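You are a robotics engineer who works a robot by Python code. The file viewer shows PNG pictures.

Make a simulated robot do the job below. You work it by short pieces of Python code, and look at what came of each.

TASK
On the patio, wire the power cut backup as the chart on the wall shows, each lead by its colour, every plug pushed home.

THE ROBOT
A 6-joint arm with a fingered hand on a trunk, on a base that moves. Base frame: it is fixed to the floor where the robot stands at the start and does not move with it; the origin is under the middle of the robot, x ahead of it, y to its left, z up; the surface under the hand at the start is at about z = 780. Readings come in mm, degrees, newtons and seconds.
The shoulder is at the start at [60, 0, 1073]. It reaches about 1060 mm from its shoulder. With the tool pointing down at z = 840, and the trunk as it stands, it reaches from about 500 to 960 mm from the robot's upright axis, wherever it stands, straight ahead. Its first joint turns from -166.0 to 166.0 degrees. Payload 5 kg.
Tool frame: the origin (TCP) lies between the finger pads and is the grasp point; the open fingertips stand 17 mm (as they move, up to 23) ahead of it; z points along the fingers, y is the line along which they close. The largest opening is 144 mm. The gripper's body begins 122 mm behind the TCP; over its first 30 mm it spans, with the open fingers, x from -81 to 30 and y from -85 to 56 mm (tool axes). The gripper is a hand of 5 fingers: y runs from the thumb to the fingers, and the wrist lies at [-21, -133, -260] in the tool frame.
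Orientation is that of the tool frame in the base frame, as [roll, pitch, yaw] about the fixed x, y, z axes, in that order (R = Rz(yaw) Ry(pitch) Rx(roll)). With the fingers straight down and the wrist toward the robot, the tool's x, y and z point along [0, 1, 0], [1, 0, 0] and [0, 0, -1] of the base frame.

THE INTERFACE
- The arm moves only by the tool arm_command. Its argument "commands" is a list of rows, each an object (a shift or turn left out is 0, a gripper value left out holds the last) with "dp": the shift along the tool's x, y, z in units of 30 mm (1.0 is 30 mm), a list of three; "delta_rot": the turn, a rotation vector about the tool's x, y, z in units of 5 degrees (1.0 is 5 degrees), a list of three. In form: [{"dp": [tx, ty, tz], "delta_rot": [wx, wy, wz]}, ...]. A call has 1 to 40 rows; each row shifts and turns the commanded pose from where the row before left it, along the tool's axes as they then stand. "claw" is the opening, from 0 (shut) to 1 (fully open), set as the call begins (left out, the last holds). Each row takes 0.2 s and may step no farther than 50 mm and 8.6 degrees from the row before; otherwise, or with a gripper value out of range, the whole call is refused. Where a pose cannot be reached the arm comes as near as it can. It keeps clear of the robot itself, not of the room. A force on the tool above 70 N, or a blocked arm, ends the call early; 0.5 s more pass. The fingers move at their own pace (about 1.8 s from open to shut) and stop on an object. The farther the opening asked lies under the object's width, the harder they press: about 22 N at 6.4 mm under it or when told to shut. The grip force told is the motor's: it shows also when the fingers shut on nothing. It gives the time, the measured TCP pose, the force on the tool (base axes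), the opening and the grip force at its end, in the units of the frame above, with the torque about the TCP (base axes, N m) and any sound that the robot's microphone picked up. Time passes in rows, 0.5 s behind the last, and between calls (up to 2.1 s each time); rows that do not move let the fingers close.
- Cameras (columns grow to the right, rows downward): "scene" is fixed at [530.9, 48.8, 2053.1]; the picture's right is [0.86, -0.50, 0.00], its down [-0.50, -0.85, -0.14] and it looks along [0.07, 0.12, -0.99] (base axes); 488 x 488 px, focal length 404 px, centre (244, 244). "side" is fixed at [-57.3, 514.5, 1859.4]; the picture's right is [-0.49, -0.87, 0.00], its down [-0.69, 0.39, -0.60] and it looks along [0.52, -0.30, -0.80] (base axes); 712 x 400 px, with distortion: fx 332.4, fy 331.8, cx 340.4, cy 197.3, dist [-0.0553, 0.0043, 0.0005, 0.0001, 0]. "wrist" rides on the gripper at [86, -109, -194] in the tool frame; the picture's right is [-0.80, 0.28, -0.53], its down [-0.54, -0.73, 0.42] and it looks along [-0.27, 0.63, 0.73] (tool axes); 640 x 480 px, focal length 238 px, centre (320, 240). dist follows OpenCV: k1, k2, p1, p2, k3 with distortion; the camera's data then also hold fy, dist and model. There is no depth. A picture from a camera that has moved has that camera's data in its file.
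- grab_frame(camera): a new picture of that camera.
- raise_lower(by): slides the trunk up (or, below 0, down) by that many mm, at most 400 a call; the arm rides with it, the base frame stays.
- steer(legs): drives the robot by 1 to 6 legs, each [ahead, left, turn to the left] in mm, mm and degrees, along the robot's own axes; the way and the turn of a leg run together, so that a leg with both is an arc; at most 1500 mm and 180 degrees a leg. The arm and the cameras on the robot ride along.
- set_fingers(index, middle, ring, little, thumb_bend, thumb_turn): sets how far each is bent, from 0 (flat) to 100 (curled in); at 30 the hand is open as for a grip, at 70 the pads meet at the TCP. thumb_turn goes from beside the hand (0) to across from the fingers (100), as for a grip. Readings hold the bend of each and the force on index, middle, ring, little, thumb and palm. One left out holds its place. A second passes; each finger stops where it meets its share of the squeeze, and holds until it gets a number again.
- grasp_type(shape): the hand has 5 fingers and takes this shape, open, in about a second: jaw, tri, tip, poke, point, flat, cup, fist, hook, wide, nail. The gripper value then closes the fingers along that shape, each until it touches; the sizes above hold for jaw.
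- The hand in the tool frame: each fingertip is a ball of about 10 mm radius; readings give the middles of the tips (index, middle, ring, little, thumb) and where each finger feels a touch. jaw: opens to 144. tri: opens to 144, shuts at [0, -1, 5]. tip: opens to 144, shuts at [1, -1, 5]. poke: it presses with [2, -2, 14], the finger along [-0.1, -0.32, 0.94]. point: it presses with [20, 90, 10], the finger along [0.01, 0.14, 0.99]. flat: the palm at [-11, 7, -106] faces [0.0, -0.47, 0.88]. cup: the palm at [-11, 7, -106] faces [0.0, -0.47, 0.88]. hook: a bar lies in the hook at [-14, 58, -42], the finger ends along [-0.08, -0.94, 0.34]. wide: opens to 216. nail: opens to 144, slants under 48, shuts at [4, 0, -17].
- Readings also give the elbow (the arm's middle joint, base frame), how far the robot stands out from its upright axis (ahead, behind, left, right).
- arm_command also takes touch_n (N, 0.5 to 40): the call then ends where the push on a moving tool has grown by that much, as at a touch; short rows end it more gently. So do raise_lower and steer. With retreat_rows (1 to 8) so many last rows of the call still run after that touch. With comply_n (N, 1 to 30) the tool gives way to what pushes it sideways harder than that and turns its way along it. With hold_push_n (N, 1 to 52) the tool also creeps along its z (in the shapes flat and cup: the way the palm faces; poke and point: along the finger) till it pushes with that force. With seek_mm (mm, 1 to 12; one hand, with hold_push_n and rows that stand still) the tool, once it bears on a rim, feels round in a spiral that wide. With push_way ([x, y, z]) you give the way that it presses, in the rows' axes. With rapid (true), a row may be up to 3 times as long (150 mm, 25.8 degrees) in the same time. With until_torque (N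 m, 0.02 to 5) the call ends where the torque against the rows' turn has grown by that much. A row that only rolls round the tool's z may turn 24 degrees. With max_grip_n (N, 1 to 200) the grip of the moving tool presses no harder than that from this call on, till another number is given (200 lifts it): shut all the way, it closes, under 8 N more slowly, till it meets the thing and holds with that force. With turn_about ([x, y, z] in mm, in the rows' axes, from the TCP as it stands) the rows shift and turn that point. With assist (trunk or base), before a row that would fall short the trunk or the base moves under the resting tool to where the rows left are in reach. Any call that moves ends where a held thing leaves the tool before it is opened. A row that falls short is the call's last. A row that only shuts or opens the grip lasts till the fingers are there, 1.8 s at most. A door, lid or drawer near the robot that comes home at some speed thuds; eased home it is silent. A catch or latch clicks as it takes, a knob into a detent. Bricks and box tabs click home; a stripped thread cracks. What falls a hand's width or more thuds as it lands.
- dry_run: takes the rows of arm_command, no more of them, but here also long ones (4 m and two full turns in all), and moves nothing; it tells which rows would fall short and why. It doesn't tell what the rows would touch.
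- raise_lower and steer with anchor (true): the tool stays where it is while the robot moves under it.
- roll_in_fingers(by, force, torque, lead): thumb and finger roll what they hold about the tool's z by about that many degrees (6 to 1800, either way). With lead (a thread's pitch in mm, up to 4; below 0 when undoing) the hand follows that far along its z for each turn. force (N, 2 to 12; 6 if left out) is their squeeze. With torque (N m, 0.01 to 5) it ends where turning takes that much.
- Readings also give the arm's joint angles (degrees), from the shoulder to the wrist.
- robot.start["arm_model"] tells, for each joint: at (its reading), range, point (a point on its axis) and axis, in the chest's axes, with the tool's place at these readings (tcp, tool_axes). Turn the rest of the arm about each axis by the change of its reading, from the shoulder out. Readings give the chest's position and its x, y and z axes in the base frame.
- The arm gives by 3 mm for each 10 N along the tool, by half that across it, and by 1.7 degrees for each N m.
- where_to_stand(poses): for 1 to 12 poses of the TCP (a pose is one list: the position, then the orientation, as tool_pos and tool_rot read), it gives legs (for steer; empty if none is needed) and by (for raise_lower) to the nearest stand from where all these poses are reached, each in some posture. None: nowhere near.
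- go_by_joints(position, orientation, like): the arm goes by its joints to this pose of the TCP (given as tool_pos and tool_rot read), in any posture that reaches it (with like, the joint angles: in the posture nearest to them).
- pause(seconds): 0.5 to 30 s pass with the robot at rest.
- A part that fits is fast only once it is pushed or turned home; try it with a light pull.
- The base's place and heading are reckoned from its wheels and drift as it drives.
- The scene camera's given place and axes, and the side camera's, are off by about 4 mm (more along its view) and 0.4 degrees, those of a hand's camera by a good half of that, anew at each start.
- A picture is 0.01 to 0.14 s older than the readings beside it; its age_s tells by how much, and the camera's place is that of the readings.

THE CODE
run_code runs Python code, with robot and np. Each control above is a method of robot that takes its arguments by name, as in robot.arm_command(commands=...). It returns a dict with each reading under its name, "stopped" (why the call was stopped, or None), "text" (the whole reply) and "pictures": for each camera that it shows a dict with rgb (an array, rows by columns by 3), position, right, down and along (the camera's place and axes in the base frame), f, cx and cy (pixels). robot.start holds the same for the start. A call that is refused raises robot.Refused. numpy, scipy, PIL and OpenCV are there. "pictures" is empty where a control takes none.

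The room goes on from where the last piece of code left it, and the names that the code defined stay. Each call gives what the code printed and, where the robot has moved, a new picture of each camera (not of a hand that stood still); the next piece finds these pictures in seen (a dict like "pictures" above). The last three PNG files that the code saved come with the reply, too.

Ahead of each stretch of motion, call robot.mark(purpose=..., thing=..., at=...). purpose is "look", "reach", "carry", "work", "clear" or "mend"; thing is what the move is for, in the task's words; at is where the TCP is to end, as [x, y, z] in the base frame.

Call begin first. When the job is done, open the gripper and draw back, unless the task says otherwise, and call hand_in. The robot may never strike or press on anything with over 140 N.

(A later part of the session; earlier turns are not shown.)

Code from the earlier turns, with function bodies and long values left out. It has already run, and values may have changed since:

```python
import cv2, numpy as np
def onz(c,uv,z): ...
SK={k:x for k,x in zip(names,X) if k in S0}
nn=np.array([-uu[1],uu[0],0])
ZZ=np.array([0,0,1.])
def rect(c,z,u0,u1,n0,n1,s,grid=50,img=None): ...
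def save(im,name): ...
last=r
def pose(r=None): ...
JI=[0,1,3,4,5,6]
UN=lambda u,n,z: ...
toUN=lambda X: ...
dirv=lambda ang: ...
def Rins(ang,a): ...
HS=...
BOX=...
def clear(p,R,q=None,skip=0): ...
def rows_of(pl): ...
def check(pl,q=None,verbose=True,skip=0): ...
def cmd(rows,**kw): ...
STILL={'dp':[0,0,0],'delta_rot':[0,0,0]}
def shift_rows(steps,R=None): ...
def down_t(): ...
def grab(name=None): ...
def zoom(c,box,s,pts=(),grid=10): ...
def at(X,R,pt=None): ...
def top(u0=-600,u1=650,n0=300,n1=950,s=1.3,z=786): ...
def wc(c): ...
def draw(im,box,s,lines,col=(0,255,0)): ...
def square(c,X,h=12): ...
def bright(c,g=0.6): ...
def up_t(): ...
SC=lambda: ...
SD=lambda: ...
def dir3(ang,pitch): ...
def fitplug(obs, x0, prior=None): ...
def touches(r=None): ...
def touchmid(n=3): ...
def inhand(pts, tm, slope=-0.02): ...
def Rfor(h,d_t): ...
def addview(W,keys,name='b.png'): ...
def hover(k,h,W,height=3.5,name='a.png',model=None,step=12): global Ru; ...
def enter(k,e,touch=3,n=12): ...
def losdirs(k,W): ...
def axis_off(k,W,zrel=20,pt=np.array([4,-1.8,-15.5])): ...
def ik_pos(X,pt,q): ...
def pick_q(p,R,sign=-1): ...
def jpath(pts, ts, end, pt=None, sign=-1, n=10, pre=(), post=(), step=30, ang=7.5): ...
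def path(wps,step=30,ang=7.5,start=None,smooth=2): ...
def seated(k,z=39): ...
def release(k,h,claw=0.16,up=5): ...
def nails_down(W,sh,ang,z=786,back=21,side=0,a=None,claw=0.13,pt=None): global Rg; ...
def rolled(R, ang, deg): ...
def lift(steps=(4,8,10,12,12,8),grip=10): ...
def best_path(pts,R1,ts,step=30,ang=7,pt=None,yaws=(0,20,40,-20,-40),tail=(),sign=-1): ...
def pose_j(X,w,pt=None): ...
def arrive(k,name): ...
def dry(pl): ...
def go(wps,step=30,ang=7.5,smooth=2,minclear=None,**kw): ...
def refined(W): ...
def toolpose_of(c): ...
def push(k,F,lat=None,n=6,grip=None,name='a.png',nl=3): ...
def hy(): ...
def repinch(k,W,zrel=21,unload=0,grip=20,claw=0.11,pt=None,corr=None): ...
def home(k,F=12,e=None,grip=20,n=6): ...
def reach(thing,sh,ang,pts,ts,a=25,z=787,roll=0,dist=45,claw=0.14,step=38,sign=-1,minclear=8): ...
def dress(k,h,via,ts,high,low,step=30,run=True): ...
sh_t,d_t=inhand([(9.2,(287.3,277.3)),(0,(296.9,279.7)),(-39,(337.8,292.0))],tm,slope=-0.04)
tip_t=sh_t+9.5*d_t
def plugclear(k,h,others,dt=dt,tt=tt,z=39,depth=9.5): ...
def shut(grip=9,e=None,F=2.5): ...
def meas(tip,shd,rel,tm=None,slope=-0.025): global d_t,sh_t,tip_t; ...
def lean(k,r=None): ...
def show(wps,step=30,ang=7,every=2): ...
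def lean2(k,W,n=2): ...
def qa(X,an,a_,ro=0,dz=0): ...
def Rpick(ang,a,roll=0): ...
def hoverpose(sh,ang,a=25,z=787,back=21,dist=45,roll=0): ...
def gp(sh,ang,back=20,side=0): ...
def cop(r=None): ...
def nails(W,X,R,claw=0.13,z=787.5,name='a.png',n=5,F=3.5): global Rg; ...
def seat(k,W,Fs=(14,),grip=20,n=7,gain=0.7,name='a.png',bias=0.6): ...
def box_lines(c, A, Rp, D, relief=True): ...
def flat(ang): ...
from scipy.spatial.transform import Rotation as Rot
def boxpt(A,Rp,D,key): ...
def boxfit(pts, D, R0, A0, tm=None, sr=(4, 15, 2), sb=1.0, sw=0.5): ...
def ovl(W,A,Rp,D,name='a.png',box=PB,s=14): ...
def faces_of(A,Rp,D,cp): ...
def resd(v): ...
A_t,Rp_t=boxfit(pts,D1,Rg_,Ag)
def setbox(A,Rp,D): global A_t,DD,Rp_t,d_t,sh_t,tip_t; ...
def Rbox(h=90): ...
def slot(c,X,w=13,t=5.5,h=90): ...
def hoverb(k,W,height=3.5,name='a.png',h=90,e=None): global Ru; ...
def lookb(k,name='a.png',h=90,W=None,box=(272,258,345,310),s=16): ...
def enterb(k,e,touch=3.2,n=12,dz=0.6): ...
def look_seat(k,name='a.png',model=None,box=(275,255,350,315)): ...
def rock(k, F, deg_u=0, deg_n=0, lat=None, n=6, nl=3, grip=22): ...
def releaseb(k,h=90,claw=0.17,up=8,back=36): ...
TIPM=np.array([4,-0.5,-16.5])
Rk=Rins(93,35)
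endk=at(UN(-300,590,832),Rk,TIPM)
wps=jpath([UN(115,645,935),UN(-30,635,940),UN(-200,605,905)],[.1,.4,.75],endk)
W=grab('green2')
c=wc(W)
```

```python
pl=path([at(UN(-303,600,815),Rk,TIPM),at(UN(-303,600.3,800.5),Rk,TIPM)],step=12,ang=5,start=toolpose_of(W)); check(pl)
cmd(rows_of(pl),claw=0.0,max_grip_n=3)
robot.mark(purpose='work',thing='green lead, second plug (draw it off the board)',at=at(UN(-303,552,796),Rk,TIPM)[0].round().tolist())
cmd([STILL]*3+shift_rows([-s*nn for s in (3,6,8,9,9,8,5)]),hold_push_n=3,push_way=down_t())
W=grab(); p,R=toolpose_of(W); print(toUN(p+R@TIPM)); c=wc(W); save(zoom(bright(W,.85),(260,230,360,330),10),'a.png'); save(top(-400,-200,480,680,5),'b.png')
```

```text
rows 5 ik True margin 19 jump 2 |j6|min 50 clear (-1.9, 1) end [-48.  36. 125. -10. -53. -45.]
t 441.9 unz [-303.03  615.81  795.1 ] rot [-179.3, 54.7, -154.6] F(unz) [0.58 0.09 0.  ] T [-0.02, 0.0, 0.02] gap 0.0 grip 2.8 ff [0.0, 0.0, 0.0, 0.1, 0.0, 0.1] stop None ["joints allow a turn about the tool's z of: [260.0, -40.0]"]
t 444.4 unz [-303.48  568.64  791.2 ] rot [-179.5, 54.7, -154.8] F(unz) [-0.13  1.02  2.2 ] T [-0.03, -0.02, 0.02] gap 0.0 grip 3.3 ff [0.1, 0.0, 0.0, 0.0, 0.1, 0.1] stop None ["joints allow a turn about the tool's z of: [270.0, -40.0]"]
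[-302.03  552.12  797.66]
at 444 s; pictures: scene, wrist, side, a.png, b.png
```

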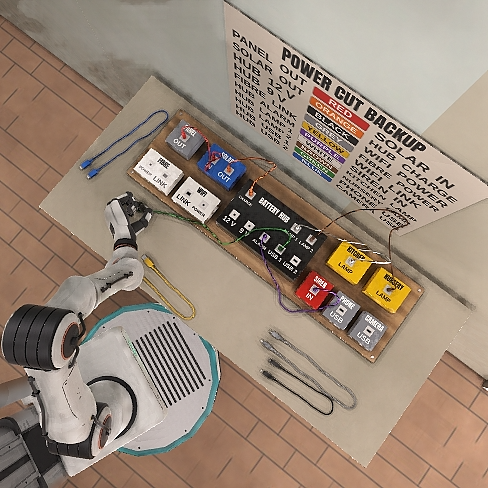

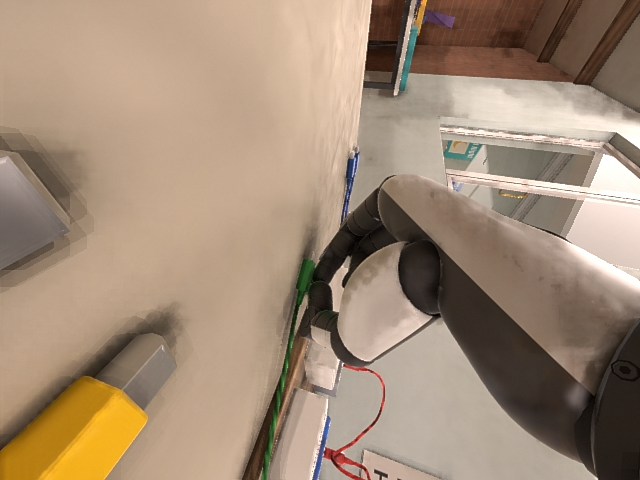

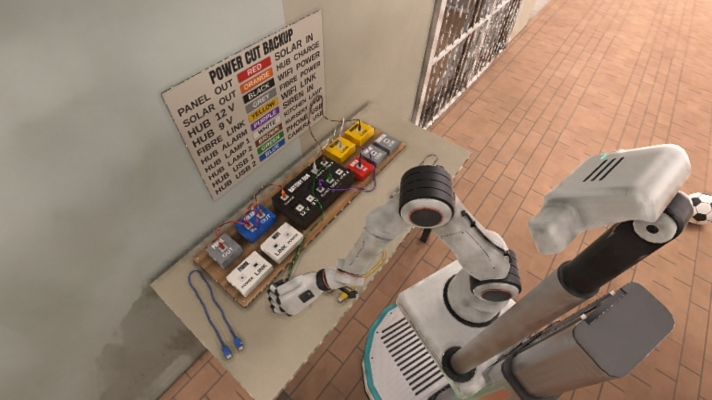

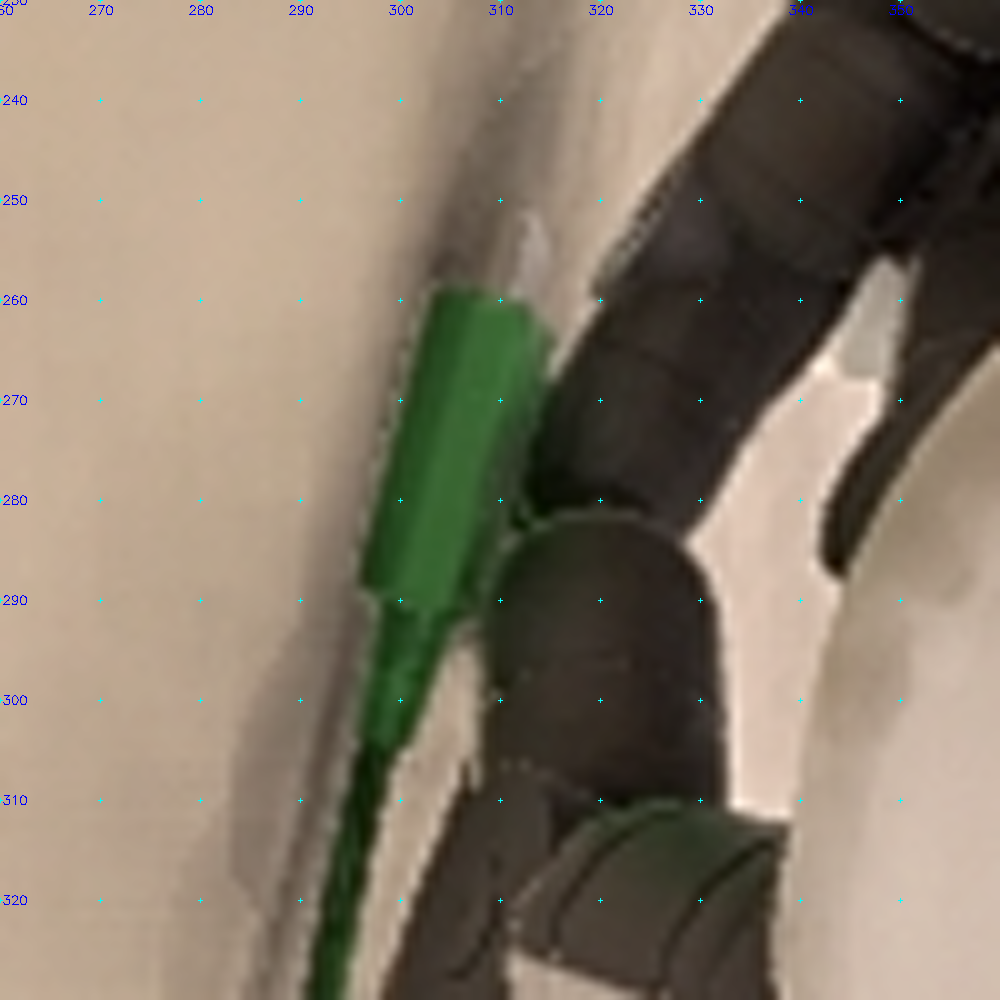

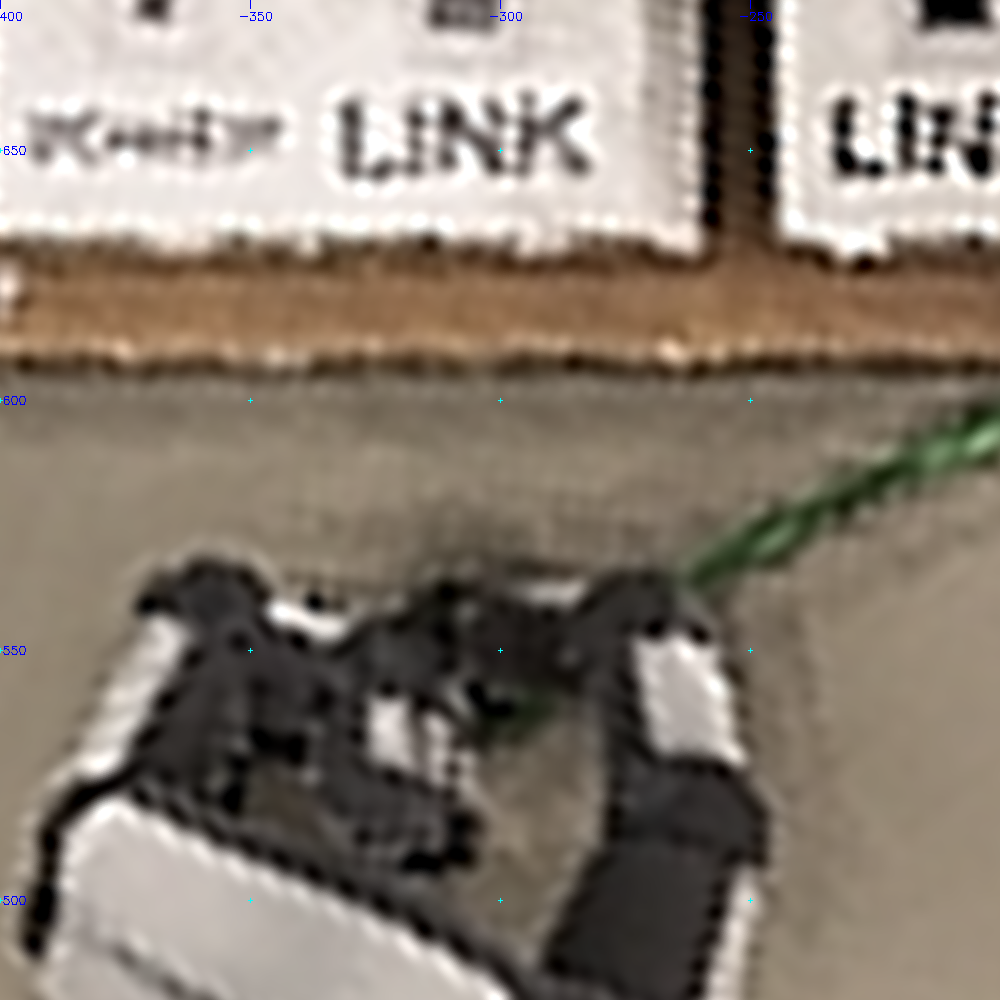

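```python
for uv,z in (((303.3,259),780),((296,289),780),((307.5,259.3),788.4),((300,289.5),788.4),((315,263.5),788.4),((307,292),788.4),((298,304),784.2)): print(uv,toUN(onz(c,uv,z)))
save(top(-400,50,420,700,3),'a.png')
```

```text
(303.3, 259) [-308.88  528.28  780.  ]
(296, 289) [-287.31  544.11  780.  ]
(307.5, 259.3) [-297.92  513.03  788.4 ]
(300, 289.5) [-277.9   526.89  788.4 ]
(315, 263.5) [-315.7   539.86  788.4 ]
(307, 292) [-291.3   551.25  788.4 ]
(298, 304) [-279.06  553.68  784.2 ]
at 444 s; pictures: a.png
```

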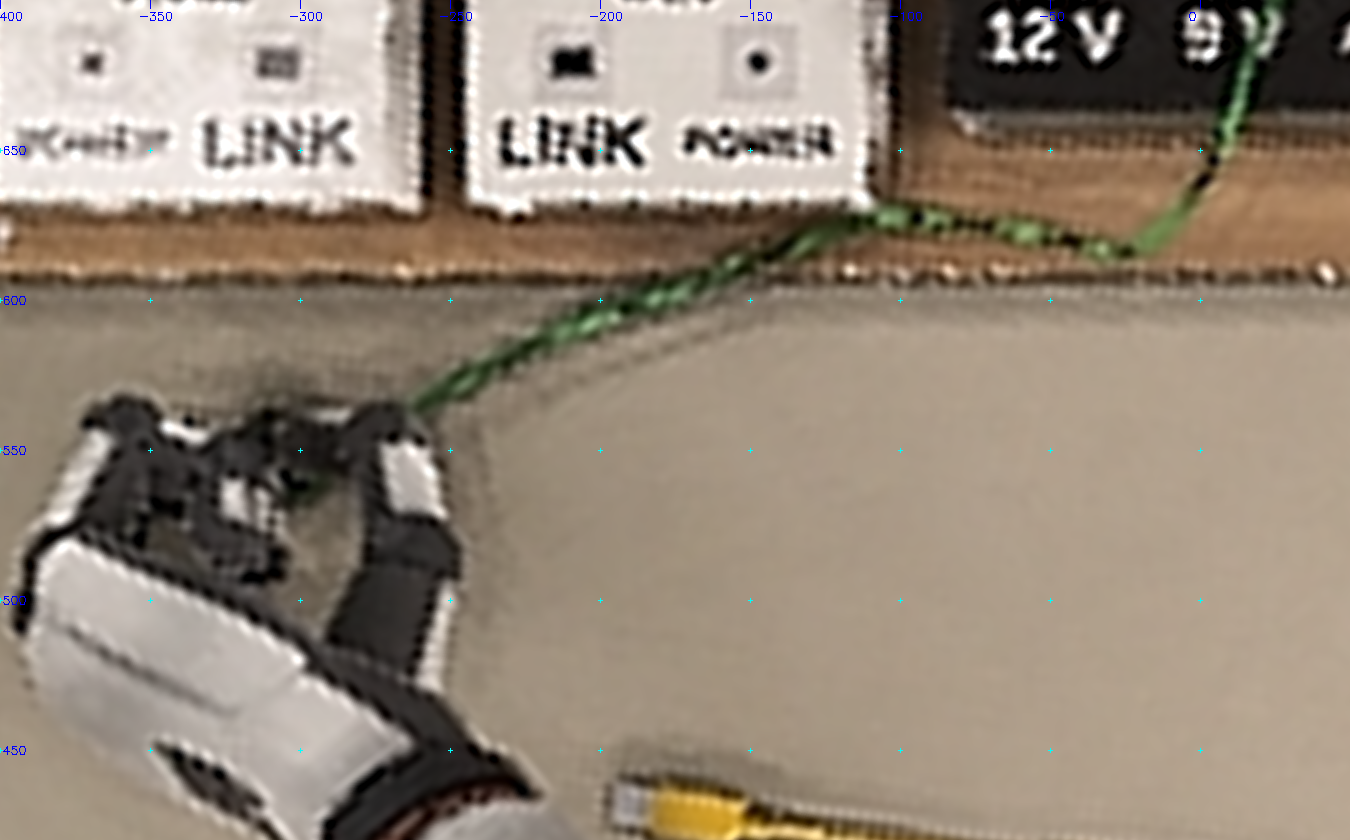

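```python
for an in (200,205,210):
    R=Rpick(an,22,6); p,R=at(UN(*gp((-312,534),210,22),785.5),R); q=pick_q(p,R); print(an,q[JI].round(),clear(p,R,q,2))
endp=hoverpose((-312,534),203,22,787,dist=45,roll=5); p0,R0=pose()
wps=jpath([UN(-292,530,850)],[.6],endp,pre=[(p0+22*ZZ,R0)]); show(wps,38,8,1)
```

```text
200 [-44.  31. 126. -29. -32.  57.] (-6.3, 11)
205 [-42.  31. 124. -40. -33.  63.] (-6.3, 11)
210 [-40.  33. 122. -50. -35.  69.] (-9.0, 12)
[-302.  561.  796.] plug [-0.01 -0.22 -0.98] fingers 93 -35 [-51.  33. 132.  -4. -57. -47.] (7.7, 0)
[-302.  561.  805.] plug [-0.02 -0.23 -0.97] fingers 93 -36 [-51.  32. 133.  -5. -55. -46.] (16.5, 0)
[-301.  559.  818.] plug [-0.06 -0.27 -0.96] fingers 93 -38 [-51.  29. 133.  -7. -53. -42.] (29.8, 1)
[-300.  555.  824.] plug [-0.15 -0.35 -0.92] fingers 94 -43 [-50.  27. 134. -10. -50. -33.] (36.1, 1)
[-298.  551.  828.] plug [-0.24 -0.43 -0.87] fingers 95 -48 [-49.  25. 134. -13. -48. -24.] (40.2, 1)
[-297.  547.  833.] plug [-0.34 -0.49 -0.8 ] fingers 98 -53 [-48.  24. 134. -16. -46. -15.] (43.0, 5)
[-296.  543.  837.] plug [-0.42 -0.54 -0.73] fingers 101 -58 [-47.  23. 134. -20. -44.  -5.] (46.1, 5)
[-295.  538.  841.] plug [-0.51 -0.58 -0.64] fingers 107 -63 [-47.  22. 133. -23. -42.   4.] (49.8, 5)
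[-293.  535.  845.] plug [-0.58 -0.59 -0.56] fingers 113 -67 [-46.  21. 133. -25. -40.  12.] (53.4, 5)
[-292.  531.  848.] plug [-0.66 -0.6  -0.46] fingers 123 -70 [-45.  20. 133. -29. -38.  22.] (56.5, 5)
[-291.  528.  846.] plug [-0.73 -0.59 -0.36] fingers 137 -72 [-45.  20. 133. -32. -36.  31.] (56.2, 5)
[-289.  526.  843.] plug [-0.79 -0.56 -0.27] fingers 153 -73 [-44.  20. 132. -35. -34.  40.] (50.0, 11)
[-288.  524.  839.] plug [-0.84 -0.51 -0.17] fingers 169 -73 [-44.  21. 131. -38. -32.  49.] (42.1, 11)
[-286.  522.  835.] plug [-0.89 -0.45 -0.09] fingers -178 -71 [-43.  21. 131. -41. -30.  58.] (35.9, 11)
[-285.  520.  832.] plug [-0.92 -0.39 -0.03] fingers -171 -68 [-43.  21. 130. -44. -29.  66.] (33.0, 11)
[-285.  519.  831.] plug [-0.93 -0.36 -0.01] fingers -169 -67 [-43.  22. 130. -44. -28.  68.] (32.2, 12)
rows 15 ik True margin 13 jump 9 |j6|min 28 clear (7.7, 0) end [-43.  22. 130. -44. -28.  68.]
at 444 s; pictures: none, as the robot has not moved
```

```python
for an,ro in ((190,6),(195,6),(195,8),(200,8)):
    R=Rpick(an,22,ro); p,R=at(UN(*gp((-312,534),210,22),785.5),R); C=toUN(p+HS[:,:3]@R.T); print(an,ro,C[[2,9,11,12,5]].round().tolist())
endp=hoverpose((-312,534),197,22,787,dist=45,roll=5); p0,R0=pose()
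robot.mark(purpose='reach',thing='green lead, second plug',at=UN(-295,546,780).round().tolist())
wps=jpath([UN(-292,530,845)],[.6],endp,pre=[(p0+20*ZZ,R0)]); r=go(wps,step=38,ang=8,claw=0.18)
W=grab('green2'); c=wc(W); save(rect(c,788.4,-350,-250,490,590,10,grid=10),'a.png')
```

```text
190 6 [[-297.0, 583.0, 817.0], [-280.0, 598.0, 807.0], [-257.0, 600.0, 800.0], [-226.0, 602.0, 811.0], [-277.0, 497.0, 797.0]]
195 6 [[-300.0, 583.0, 817.0], [-284.0, 599.0, 807.0], [-262.0, 603.0, 800.0], [-231.0, 607.0, 811.0], [-273.0, 499.0, 797.0]]
195 8 [[-300.0, 582.0, 818.0], [-284.0, 598.0, 809.0], [-262.0, 603.0, 801.0], [-231.0, 606.0, 812.0], [-273.0, 498.0, 795.0]]
200 8 [[-303.0, 581.0, 818.0], [-289.0, 598.0, 809.0], [-267.0, 605.0, 801.0], [-237.0, 611.0, 812.0], [-269.0, 500.0, 795.0]]
rows 16 ik True margin 13 jump 8 |j6|min 25 clear (7.7, 0) end [-46.  20. 133. -29. -25.  59.]
t 447.8 unz [-288.52  517.72  822.6 ] rot [174.6, -22.3, 130.8] F(unz) [0.46 0.35 0.1 ] T [0.01, -0.03, 0.03] gap 26.2 grip 0.1 ff [0.0, 0.0, 0.1, 0.1, 0.0, 0.0] stop None ["joints allow a turn about the tool's z of: [10.0, -240.0]"]
at 448 s; pictures: scene, wrist, side, a.png
```

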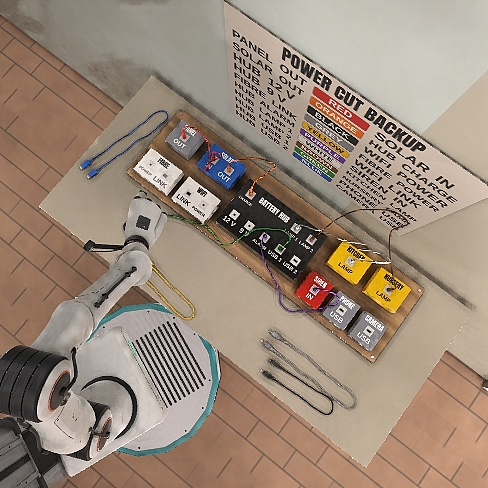

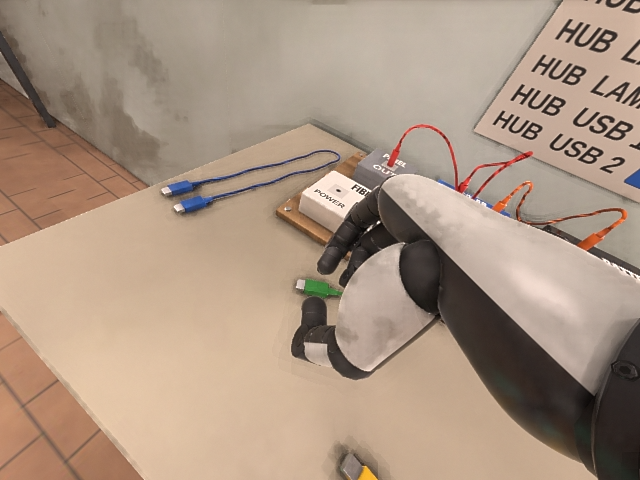

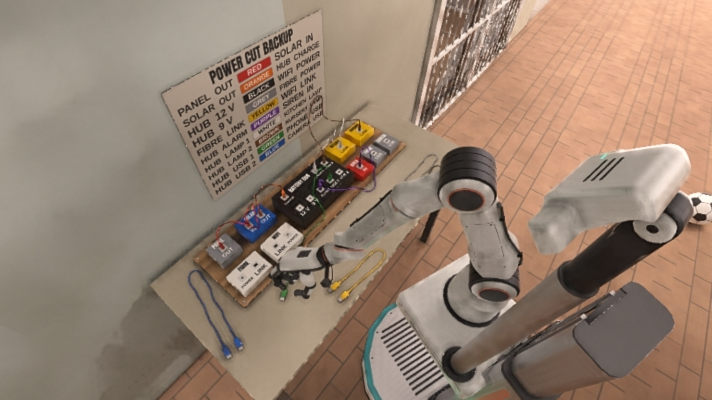

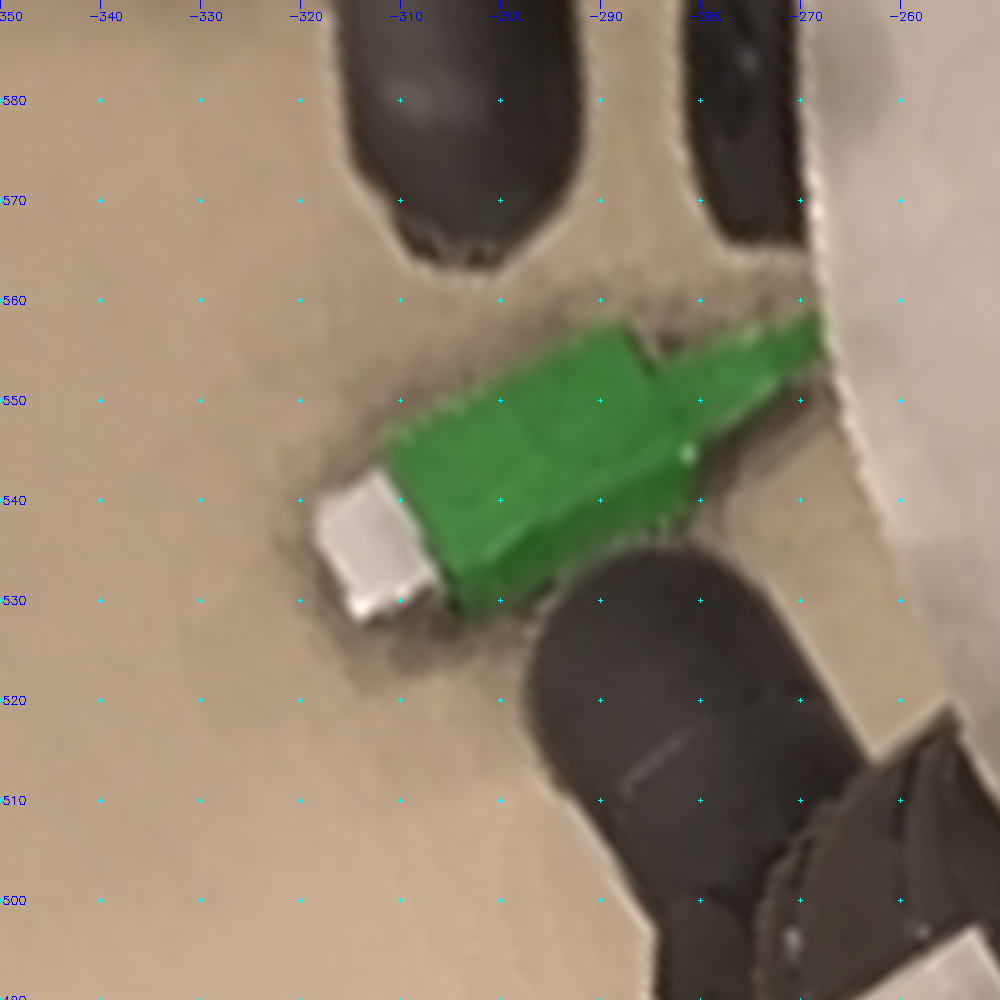

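```python
Rq=Rpick(198,17,6); X=gp((-308.2,539.3),207,21.5,-2); p,R=at(UN(*X,785.5),Rq); C=toUN(p+HS[:,:3]@R.T); print(C[[2,9,11,12,5]].round().tolist(),pick_q(p,R))
W=nails(W,X,Rq,claw=0.17)
```

```text
[[-300.0, 584.0, 817.0], [-284.0, 601.0, 809.0], [-261.0, 606.0, 804.0], [-232.0, 611.0, 817.0], [-267.0, 501.0, 798.0]] [-46.55  28.99   0.   126.84 -16.33 -26.28  43.45]
rows 7 ik True margin 14 jump 3 |j6|min 26 clear (-0.5, 11) end [-47.  29. 127. -17. -26.  44.]
t 449.5 unz [-290.24  546.7   778.7 ] rot [174.0, -16.8, 131.5] F(unz) [-0.48  0.41  0.6 ] T [-0.01, -0.01, -0.02] gap 25.0 grip 0.0 ff [0.0, 0.0, 0.0, 0.1, 0.0, 0.1] stop None ["joints allow a turn about the tool's z of: [10.0, -230.0]"]
t 450.8 unz [-291.38  547.37  776.3 ] rot [174.0, -16.8, 131.4] F(unz) [-0.15 -0.37  2.2 ] T [-0.07, 0.06, 0.03] gap 25.0 grip 0.0 ff [0.1, 0.1, 0.0, 0.1, 2.3, 0.0] stop None ['mean force: [0.0, -0.19, 1.79]', 'touch: [-, -, -, -, [-4.2, -26.8, -8.3]]', "joints allow a turn about the tool's z of: [10.0, -230.0]"]
pin [-288.08  545.8   784.43] cop (array([ -6., -41.,  -6.]), array([-272.,  510.,  776.]))
at 451 s; pictures: scene, wrist, side, a.png
```

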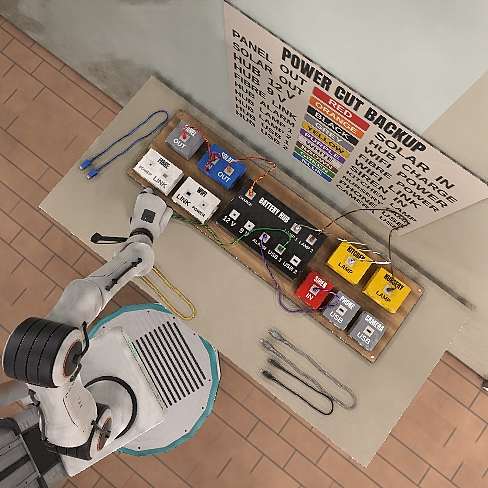

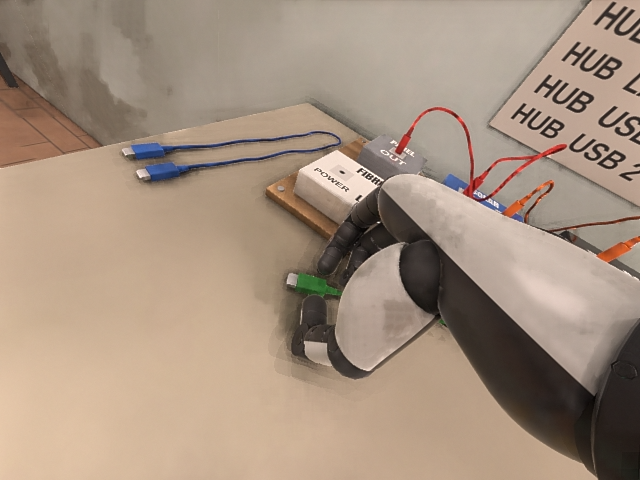

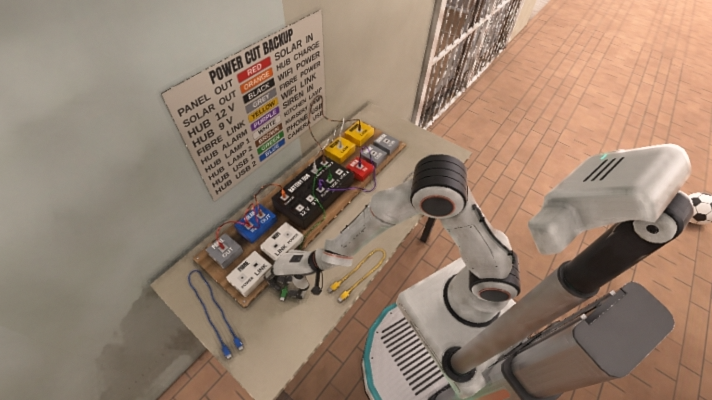

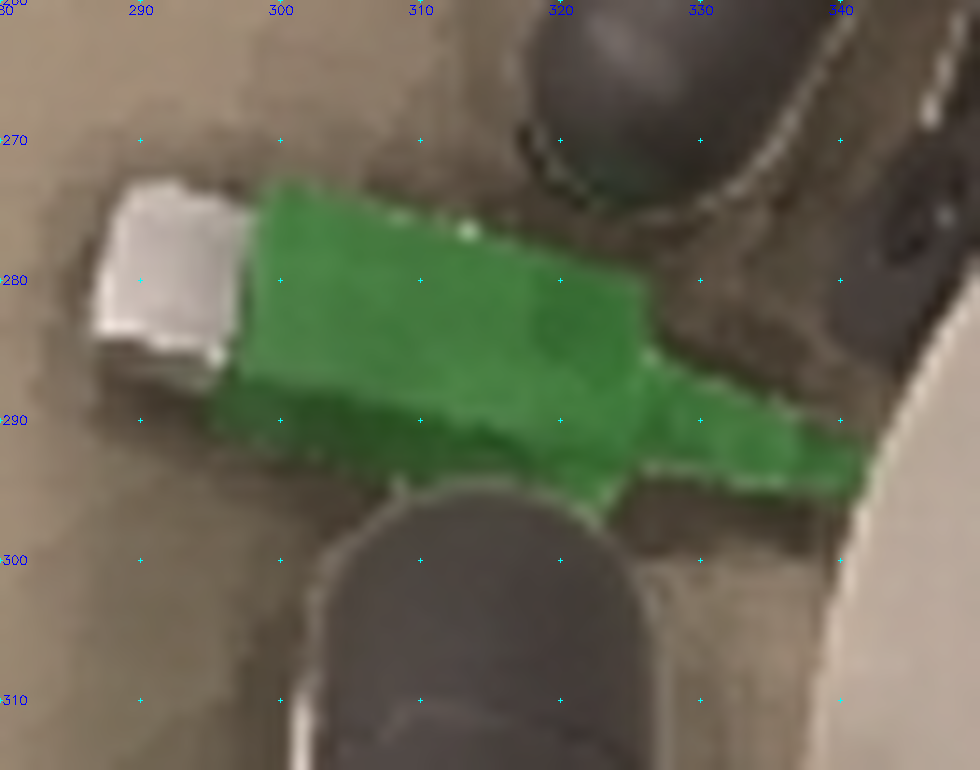

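```python
Wg=shut(10,e=1.0*dirv(200),F=3)
if min(last['finger forces'][0],last['finger forces'][4])>2 and last['finger_gap']>7:
    k='PHONE'; robot.mark(purpose='carry',thing='green plug to PHONE USB',at=(SK[k]+25*ZZ).round().tolist())
    W=lift(grip=14)
```

```text
t 453.2 unz [-291.81  548.19  775.9 ] rot [173.9, -16.8, 131.4] F(unz) [1.69 0.19 2.7 ] T [0.0, -0.01, 0.03] gap 10.1 grip 10.0 ff [9.5, 0.0, 0.0, 0.1, 10.1, 0.1] stop None ['mean force: [0.52, -1.22, 2.83]', 'touch: [[0.0, 6.2, -10.6], -, -, -, [0.6, -10.5, -10.3]]', "joints allow a turn about the tool's z of: [10.0, -230.0]"]
pin [-289.13  546.58  784.17]
t 454.9 unz [-292.07  548.07  828.1 ] rot [173.9, -16.7, 131.4] F(unz) [ 0.34 -0.78 -0.7 ] T [0.0, -0.03, 0.01] gap 9.9 grip 6.2 ff [4.3, 0.1, 0.0, 0.1, 4.1, 0.0] stop None ['touch: [[-0.9, 6.1, -8.5], -, -, -, [-1.6, -9.6, -8.5]]', "joints allow a turn about the tool's z of: [0.0, -230.0]"]
at 455 s; pictures: scene, wrist, side, b.png, a.png
```

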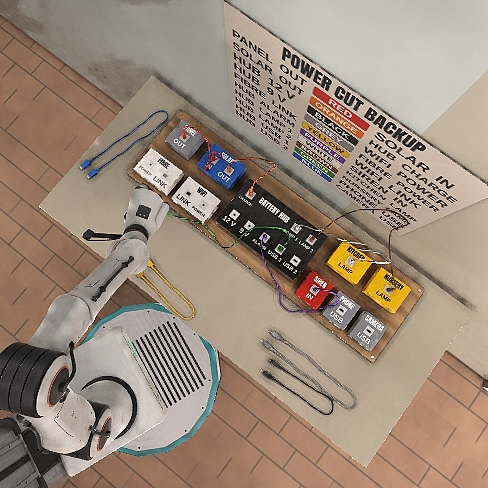

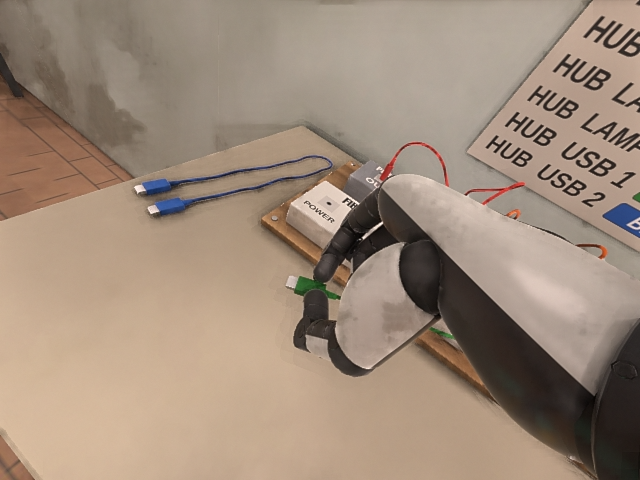

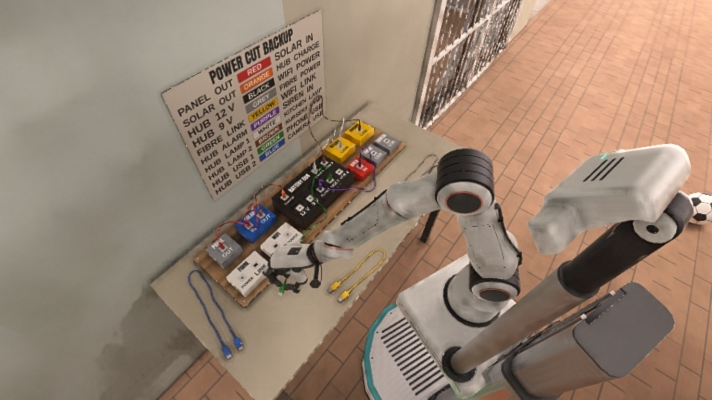

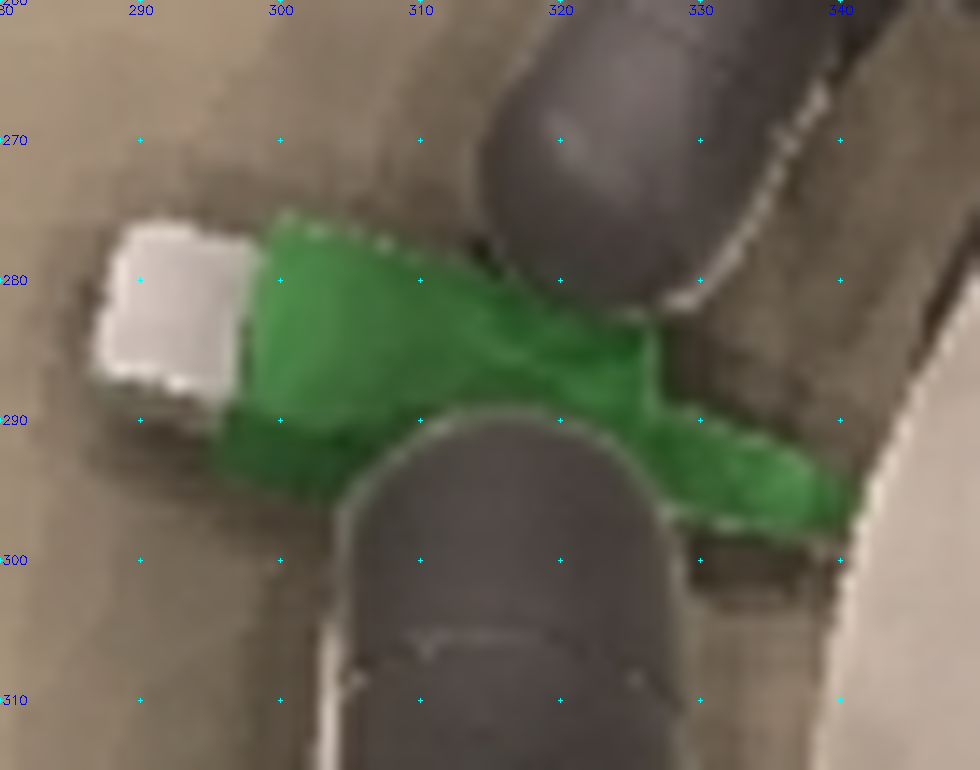

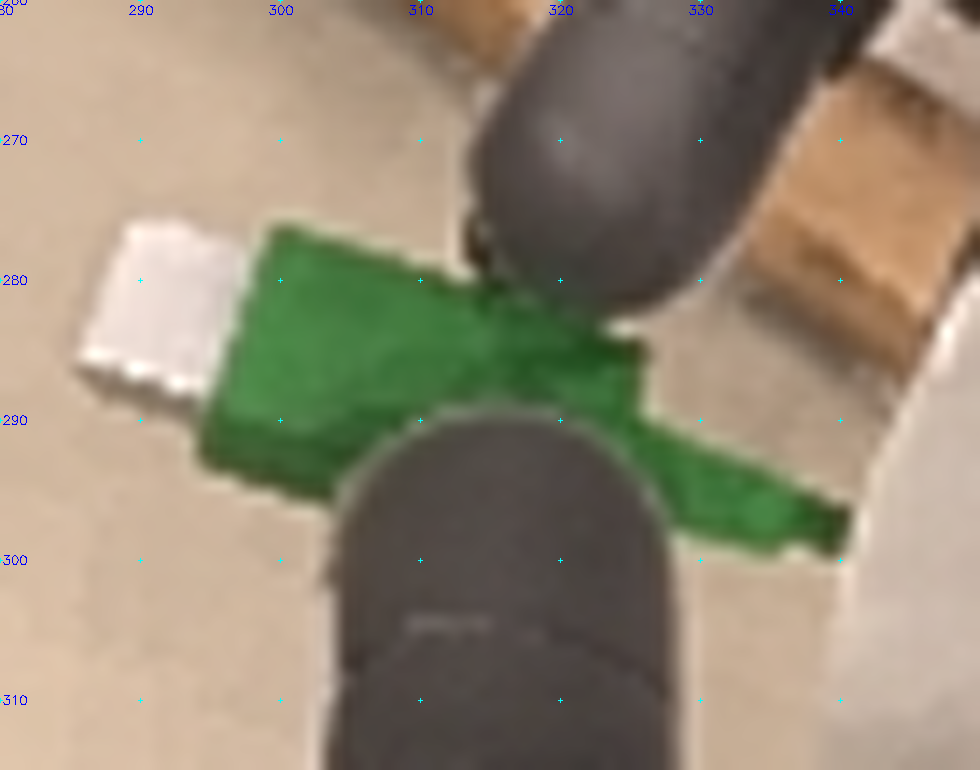

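```python
RP0=np.array([[0.92,0.02,0.39],[0,-1,0.05],[0.39,-0.05,-0.92]]); RP0=Rot.from_matrix(RP0).as_matrix()
pts=[(('tip',-1,1),(289.6,275.2)),(('tip',1,1),(285.4,285.5)),(('front',-1,1),(299.3,275.6)),(('front',1,1),(294.6,289.2)),(('front',1,-1),(294,293.1)),(('rear',-1,1),(326.4,284.5)),(('rel',0,0),(336.5,297))]
USB=dict(L=27.2,W=15.5,T=8.2,l=9.4,w=12,t=4.3)
setbox(*boxfit(pts,USB,RP0,A_t,sr=(3,6,3)),USB); ovl(W,A_t,Rp_t,USB)
Ri=Rbox(90); end=at(SK[k]+42*ZZ,Ri,tip_t); print(pick_q(*end), plugclear(k,90,['SIREN'],d_t,tip_t))
wps=jpath([UN(-230,590,960),UN(-60,690,1180),UN(140,770,1280),UN(320,770,1180)],[.12,.35,.58,.8],at(UN(392,700,985),Ri),post=[end]); show(wps,42,7)
```

```text
A [19.49 -2.57  1.38] d [ 0.91 -0.03  0.42] pitch 24.7 w [-0.   -1.   -0.06] drot [0.06 1.79 1.56] sig [0.41 0.54 0.97 2.02 2.05 1.17] grip in plug [-22.98  -0.12   0.33] 
res [ 0.1  -0.07 -0.12  0.05  0.93 -0.06 -0.17 -0.14 -0.57  0.81  0.79 -0.83 -0.86  0.02 -0.24  0.33  0.02  0.3   0.52]
[ 30.29  54.58   0.    74.09 -77.11 -99.12   8.92] ([('SIREN', 36, 9)], ([30.0, 58.0, 76.0, -76.0, -94.0, 2.0], 60), (10.2, 1))
[-289.  546.  836.] plug [-0.94 -0.32 -0.14] fingers 179 -72 [-47.  21. 128. -26. -19.  50.] (20.1, 11)
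[-271.  560.  874.] plug [-0.93 -0.33 -0.16] fingers 164 -71 [-44.  16. 130. -27. -22.  48.] (59.0, 11)
[-239.  583.  941.] plug [-0.92 -0.33 -0.22] fingers 143 -66 [-39.   9. 133. -30. -28.  46.] (117.8, 1)
[-195.  611. 1005.] plug [-0.91 -0.3  -0.29] fingers 128 -60 [-33.   3. 134. -34. -33.  44.] (165.2, 5)
[-147.  639. 1067.] plug [-0.89 -0.24 -0.39] fingers 116 -53 [-26.  -1. 132. -37. -38.  42.] (195.8, 5)
[-100.  667. 1129.] plug [-0.86 -0.17 -0.49] fingers 108 -45 [-20.  -3. 129. -41. -43.  41.] (218.0, 11)
[ -51.  693. 1181.] plug [-0.8  -0.09 -0.59] fingers 101 -38 [-14.  -3. 124. -44. -49.  39.] (200.9, 11)
[  17.  721. 1218.] plug [-0.72  0.   -0.7 ] fingers 95 -32 [ -6.   0. 117. -48. -55.  36.] (181.5, 11)
[  87.  749. 1253.] plug [-0.6   0.09 -0.8 ] fingers 90 -25 [  0.   6. 108. -52. -62.  34.] (161.6, 11)
[ 158.  769. 1268.] plug [-0.45  0.15 -0.88] fingers 86 -20 [  7.  12.  98. -56. -69.  31.] (147.0, 11)
[ 226.  770. 1232.] plug [-0.33  0.15 -0.93] fingers 85 -19 [ 13.  19.  92. -60. -75.  29.] (147.0, 11)
[ 299.  769. 1190.] plug [-0.19  0.14 -0.97] fingers 85 -18 [ 19.  28.  83. -65. -83.  26.] (149.7, 11)
[ 340.  751. 1126.] plug [-0.11  0.09 -0.99] fingers 87 -20 [ 23.  35.  78. -69. -89.  24.] (169.1, 11)
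[ 367.  724. 1052.] plug [-0.05  0.04 -1.  ] fingers 90 -23 [ 26.  42.  75. -73. -96.  21.] (183.8, 2)
[389. 699. 981.] plug [-0.01  0.   -1.  ] fingers 93 -24 [  28.   49.   71.  -76. -100.   18.] (119.8, 2)
[392. 677. 911.] plug [-0.  0. -1.] fingers 94 -25 [ 30.  54.  74. -77. -99.  10.] (65.1, 2)
rows 31 ik True margin 13 jump 5 |j6|min 19 clear (20.1, 11) end [ 30.  55.  74. -77. -99.   9.]
at 455 s; pictures: a.png
```

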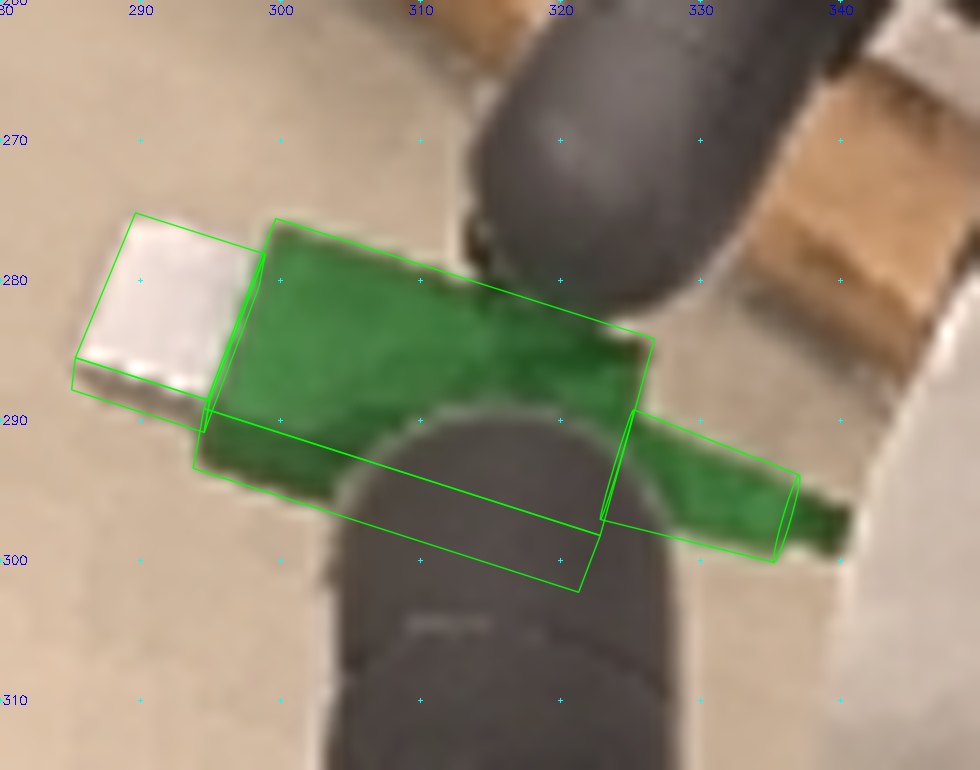

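```python
r=go(wps,step=42,ang=7,minclear=8); W=arrive(k,k)
c=wc(W); box=(225,235,350,320); im=zoom(bright(W,.9),box,10); draw(im,box,10,[slot(c,SK[k]),square(c,SK[k])],(255,0,255)); save(im,'b.png')
```

```text
rows 31 ik True margin 13 jump 5 |j6|min 19 clear (20.1, 11) end [ 30.  55.  74. -77. -99.   9.]
t 461.5 unz [391.25 678.16 894.9 ] rot [175.1, 65.7, -160.2] F(unz) [ 0.06 -0.13  0.7 ] T [-0.01, -0.01, 0.0] gap 6.1 grip 6.2 ff [7.4, 0.1, 0.0, 0.1, 7.4, 0.1] stop None ['touch: [[-1.7, 6.0, -6.6], -, -, -, [-1.5, -10.1, -6.9]]', "joints allow a turn about the tool's z of: [220.0, -120.0]"]
at 462 s; pictures: scene, wrist, side, a.png, c.png, b.png
```

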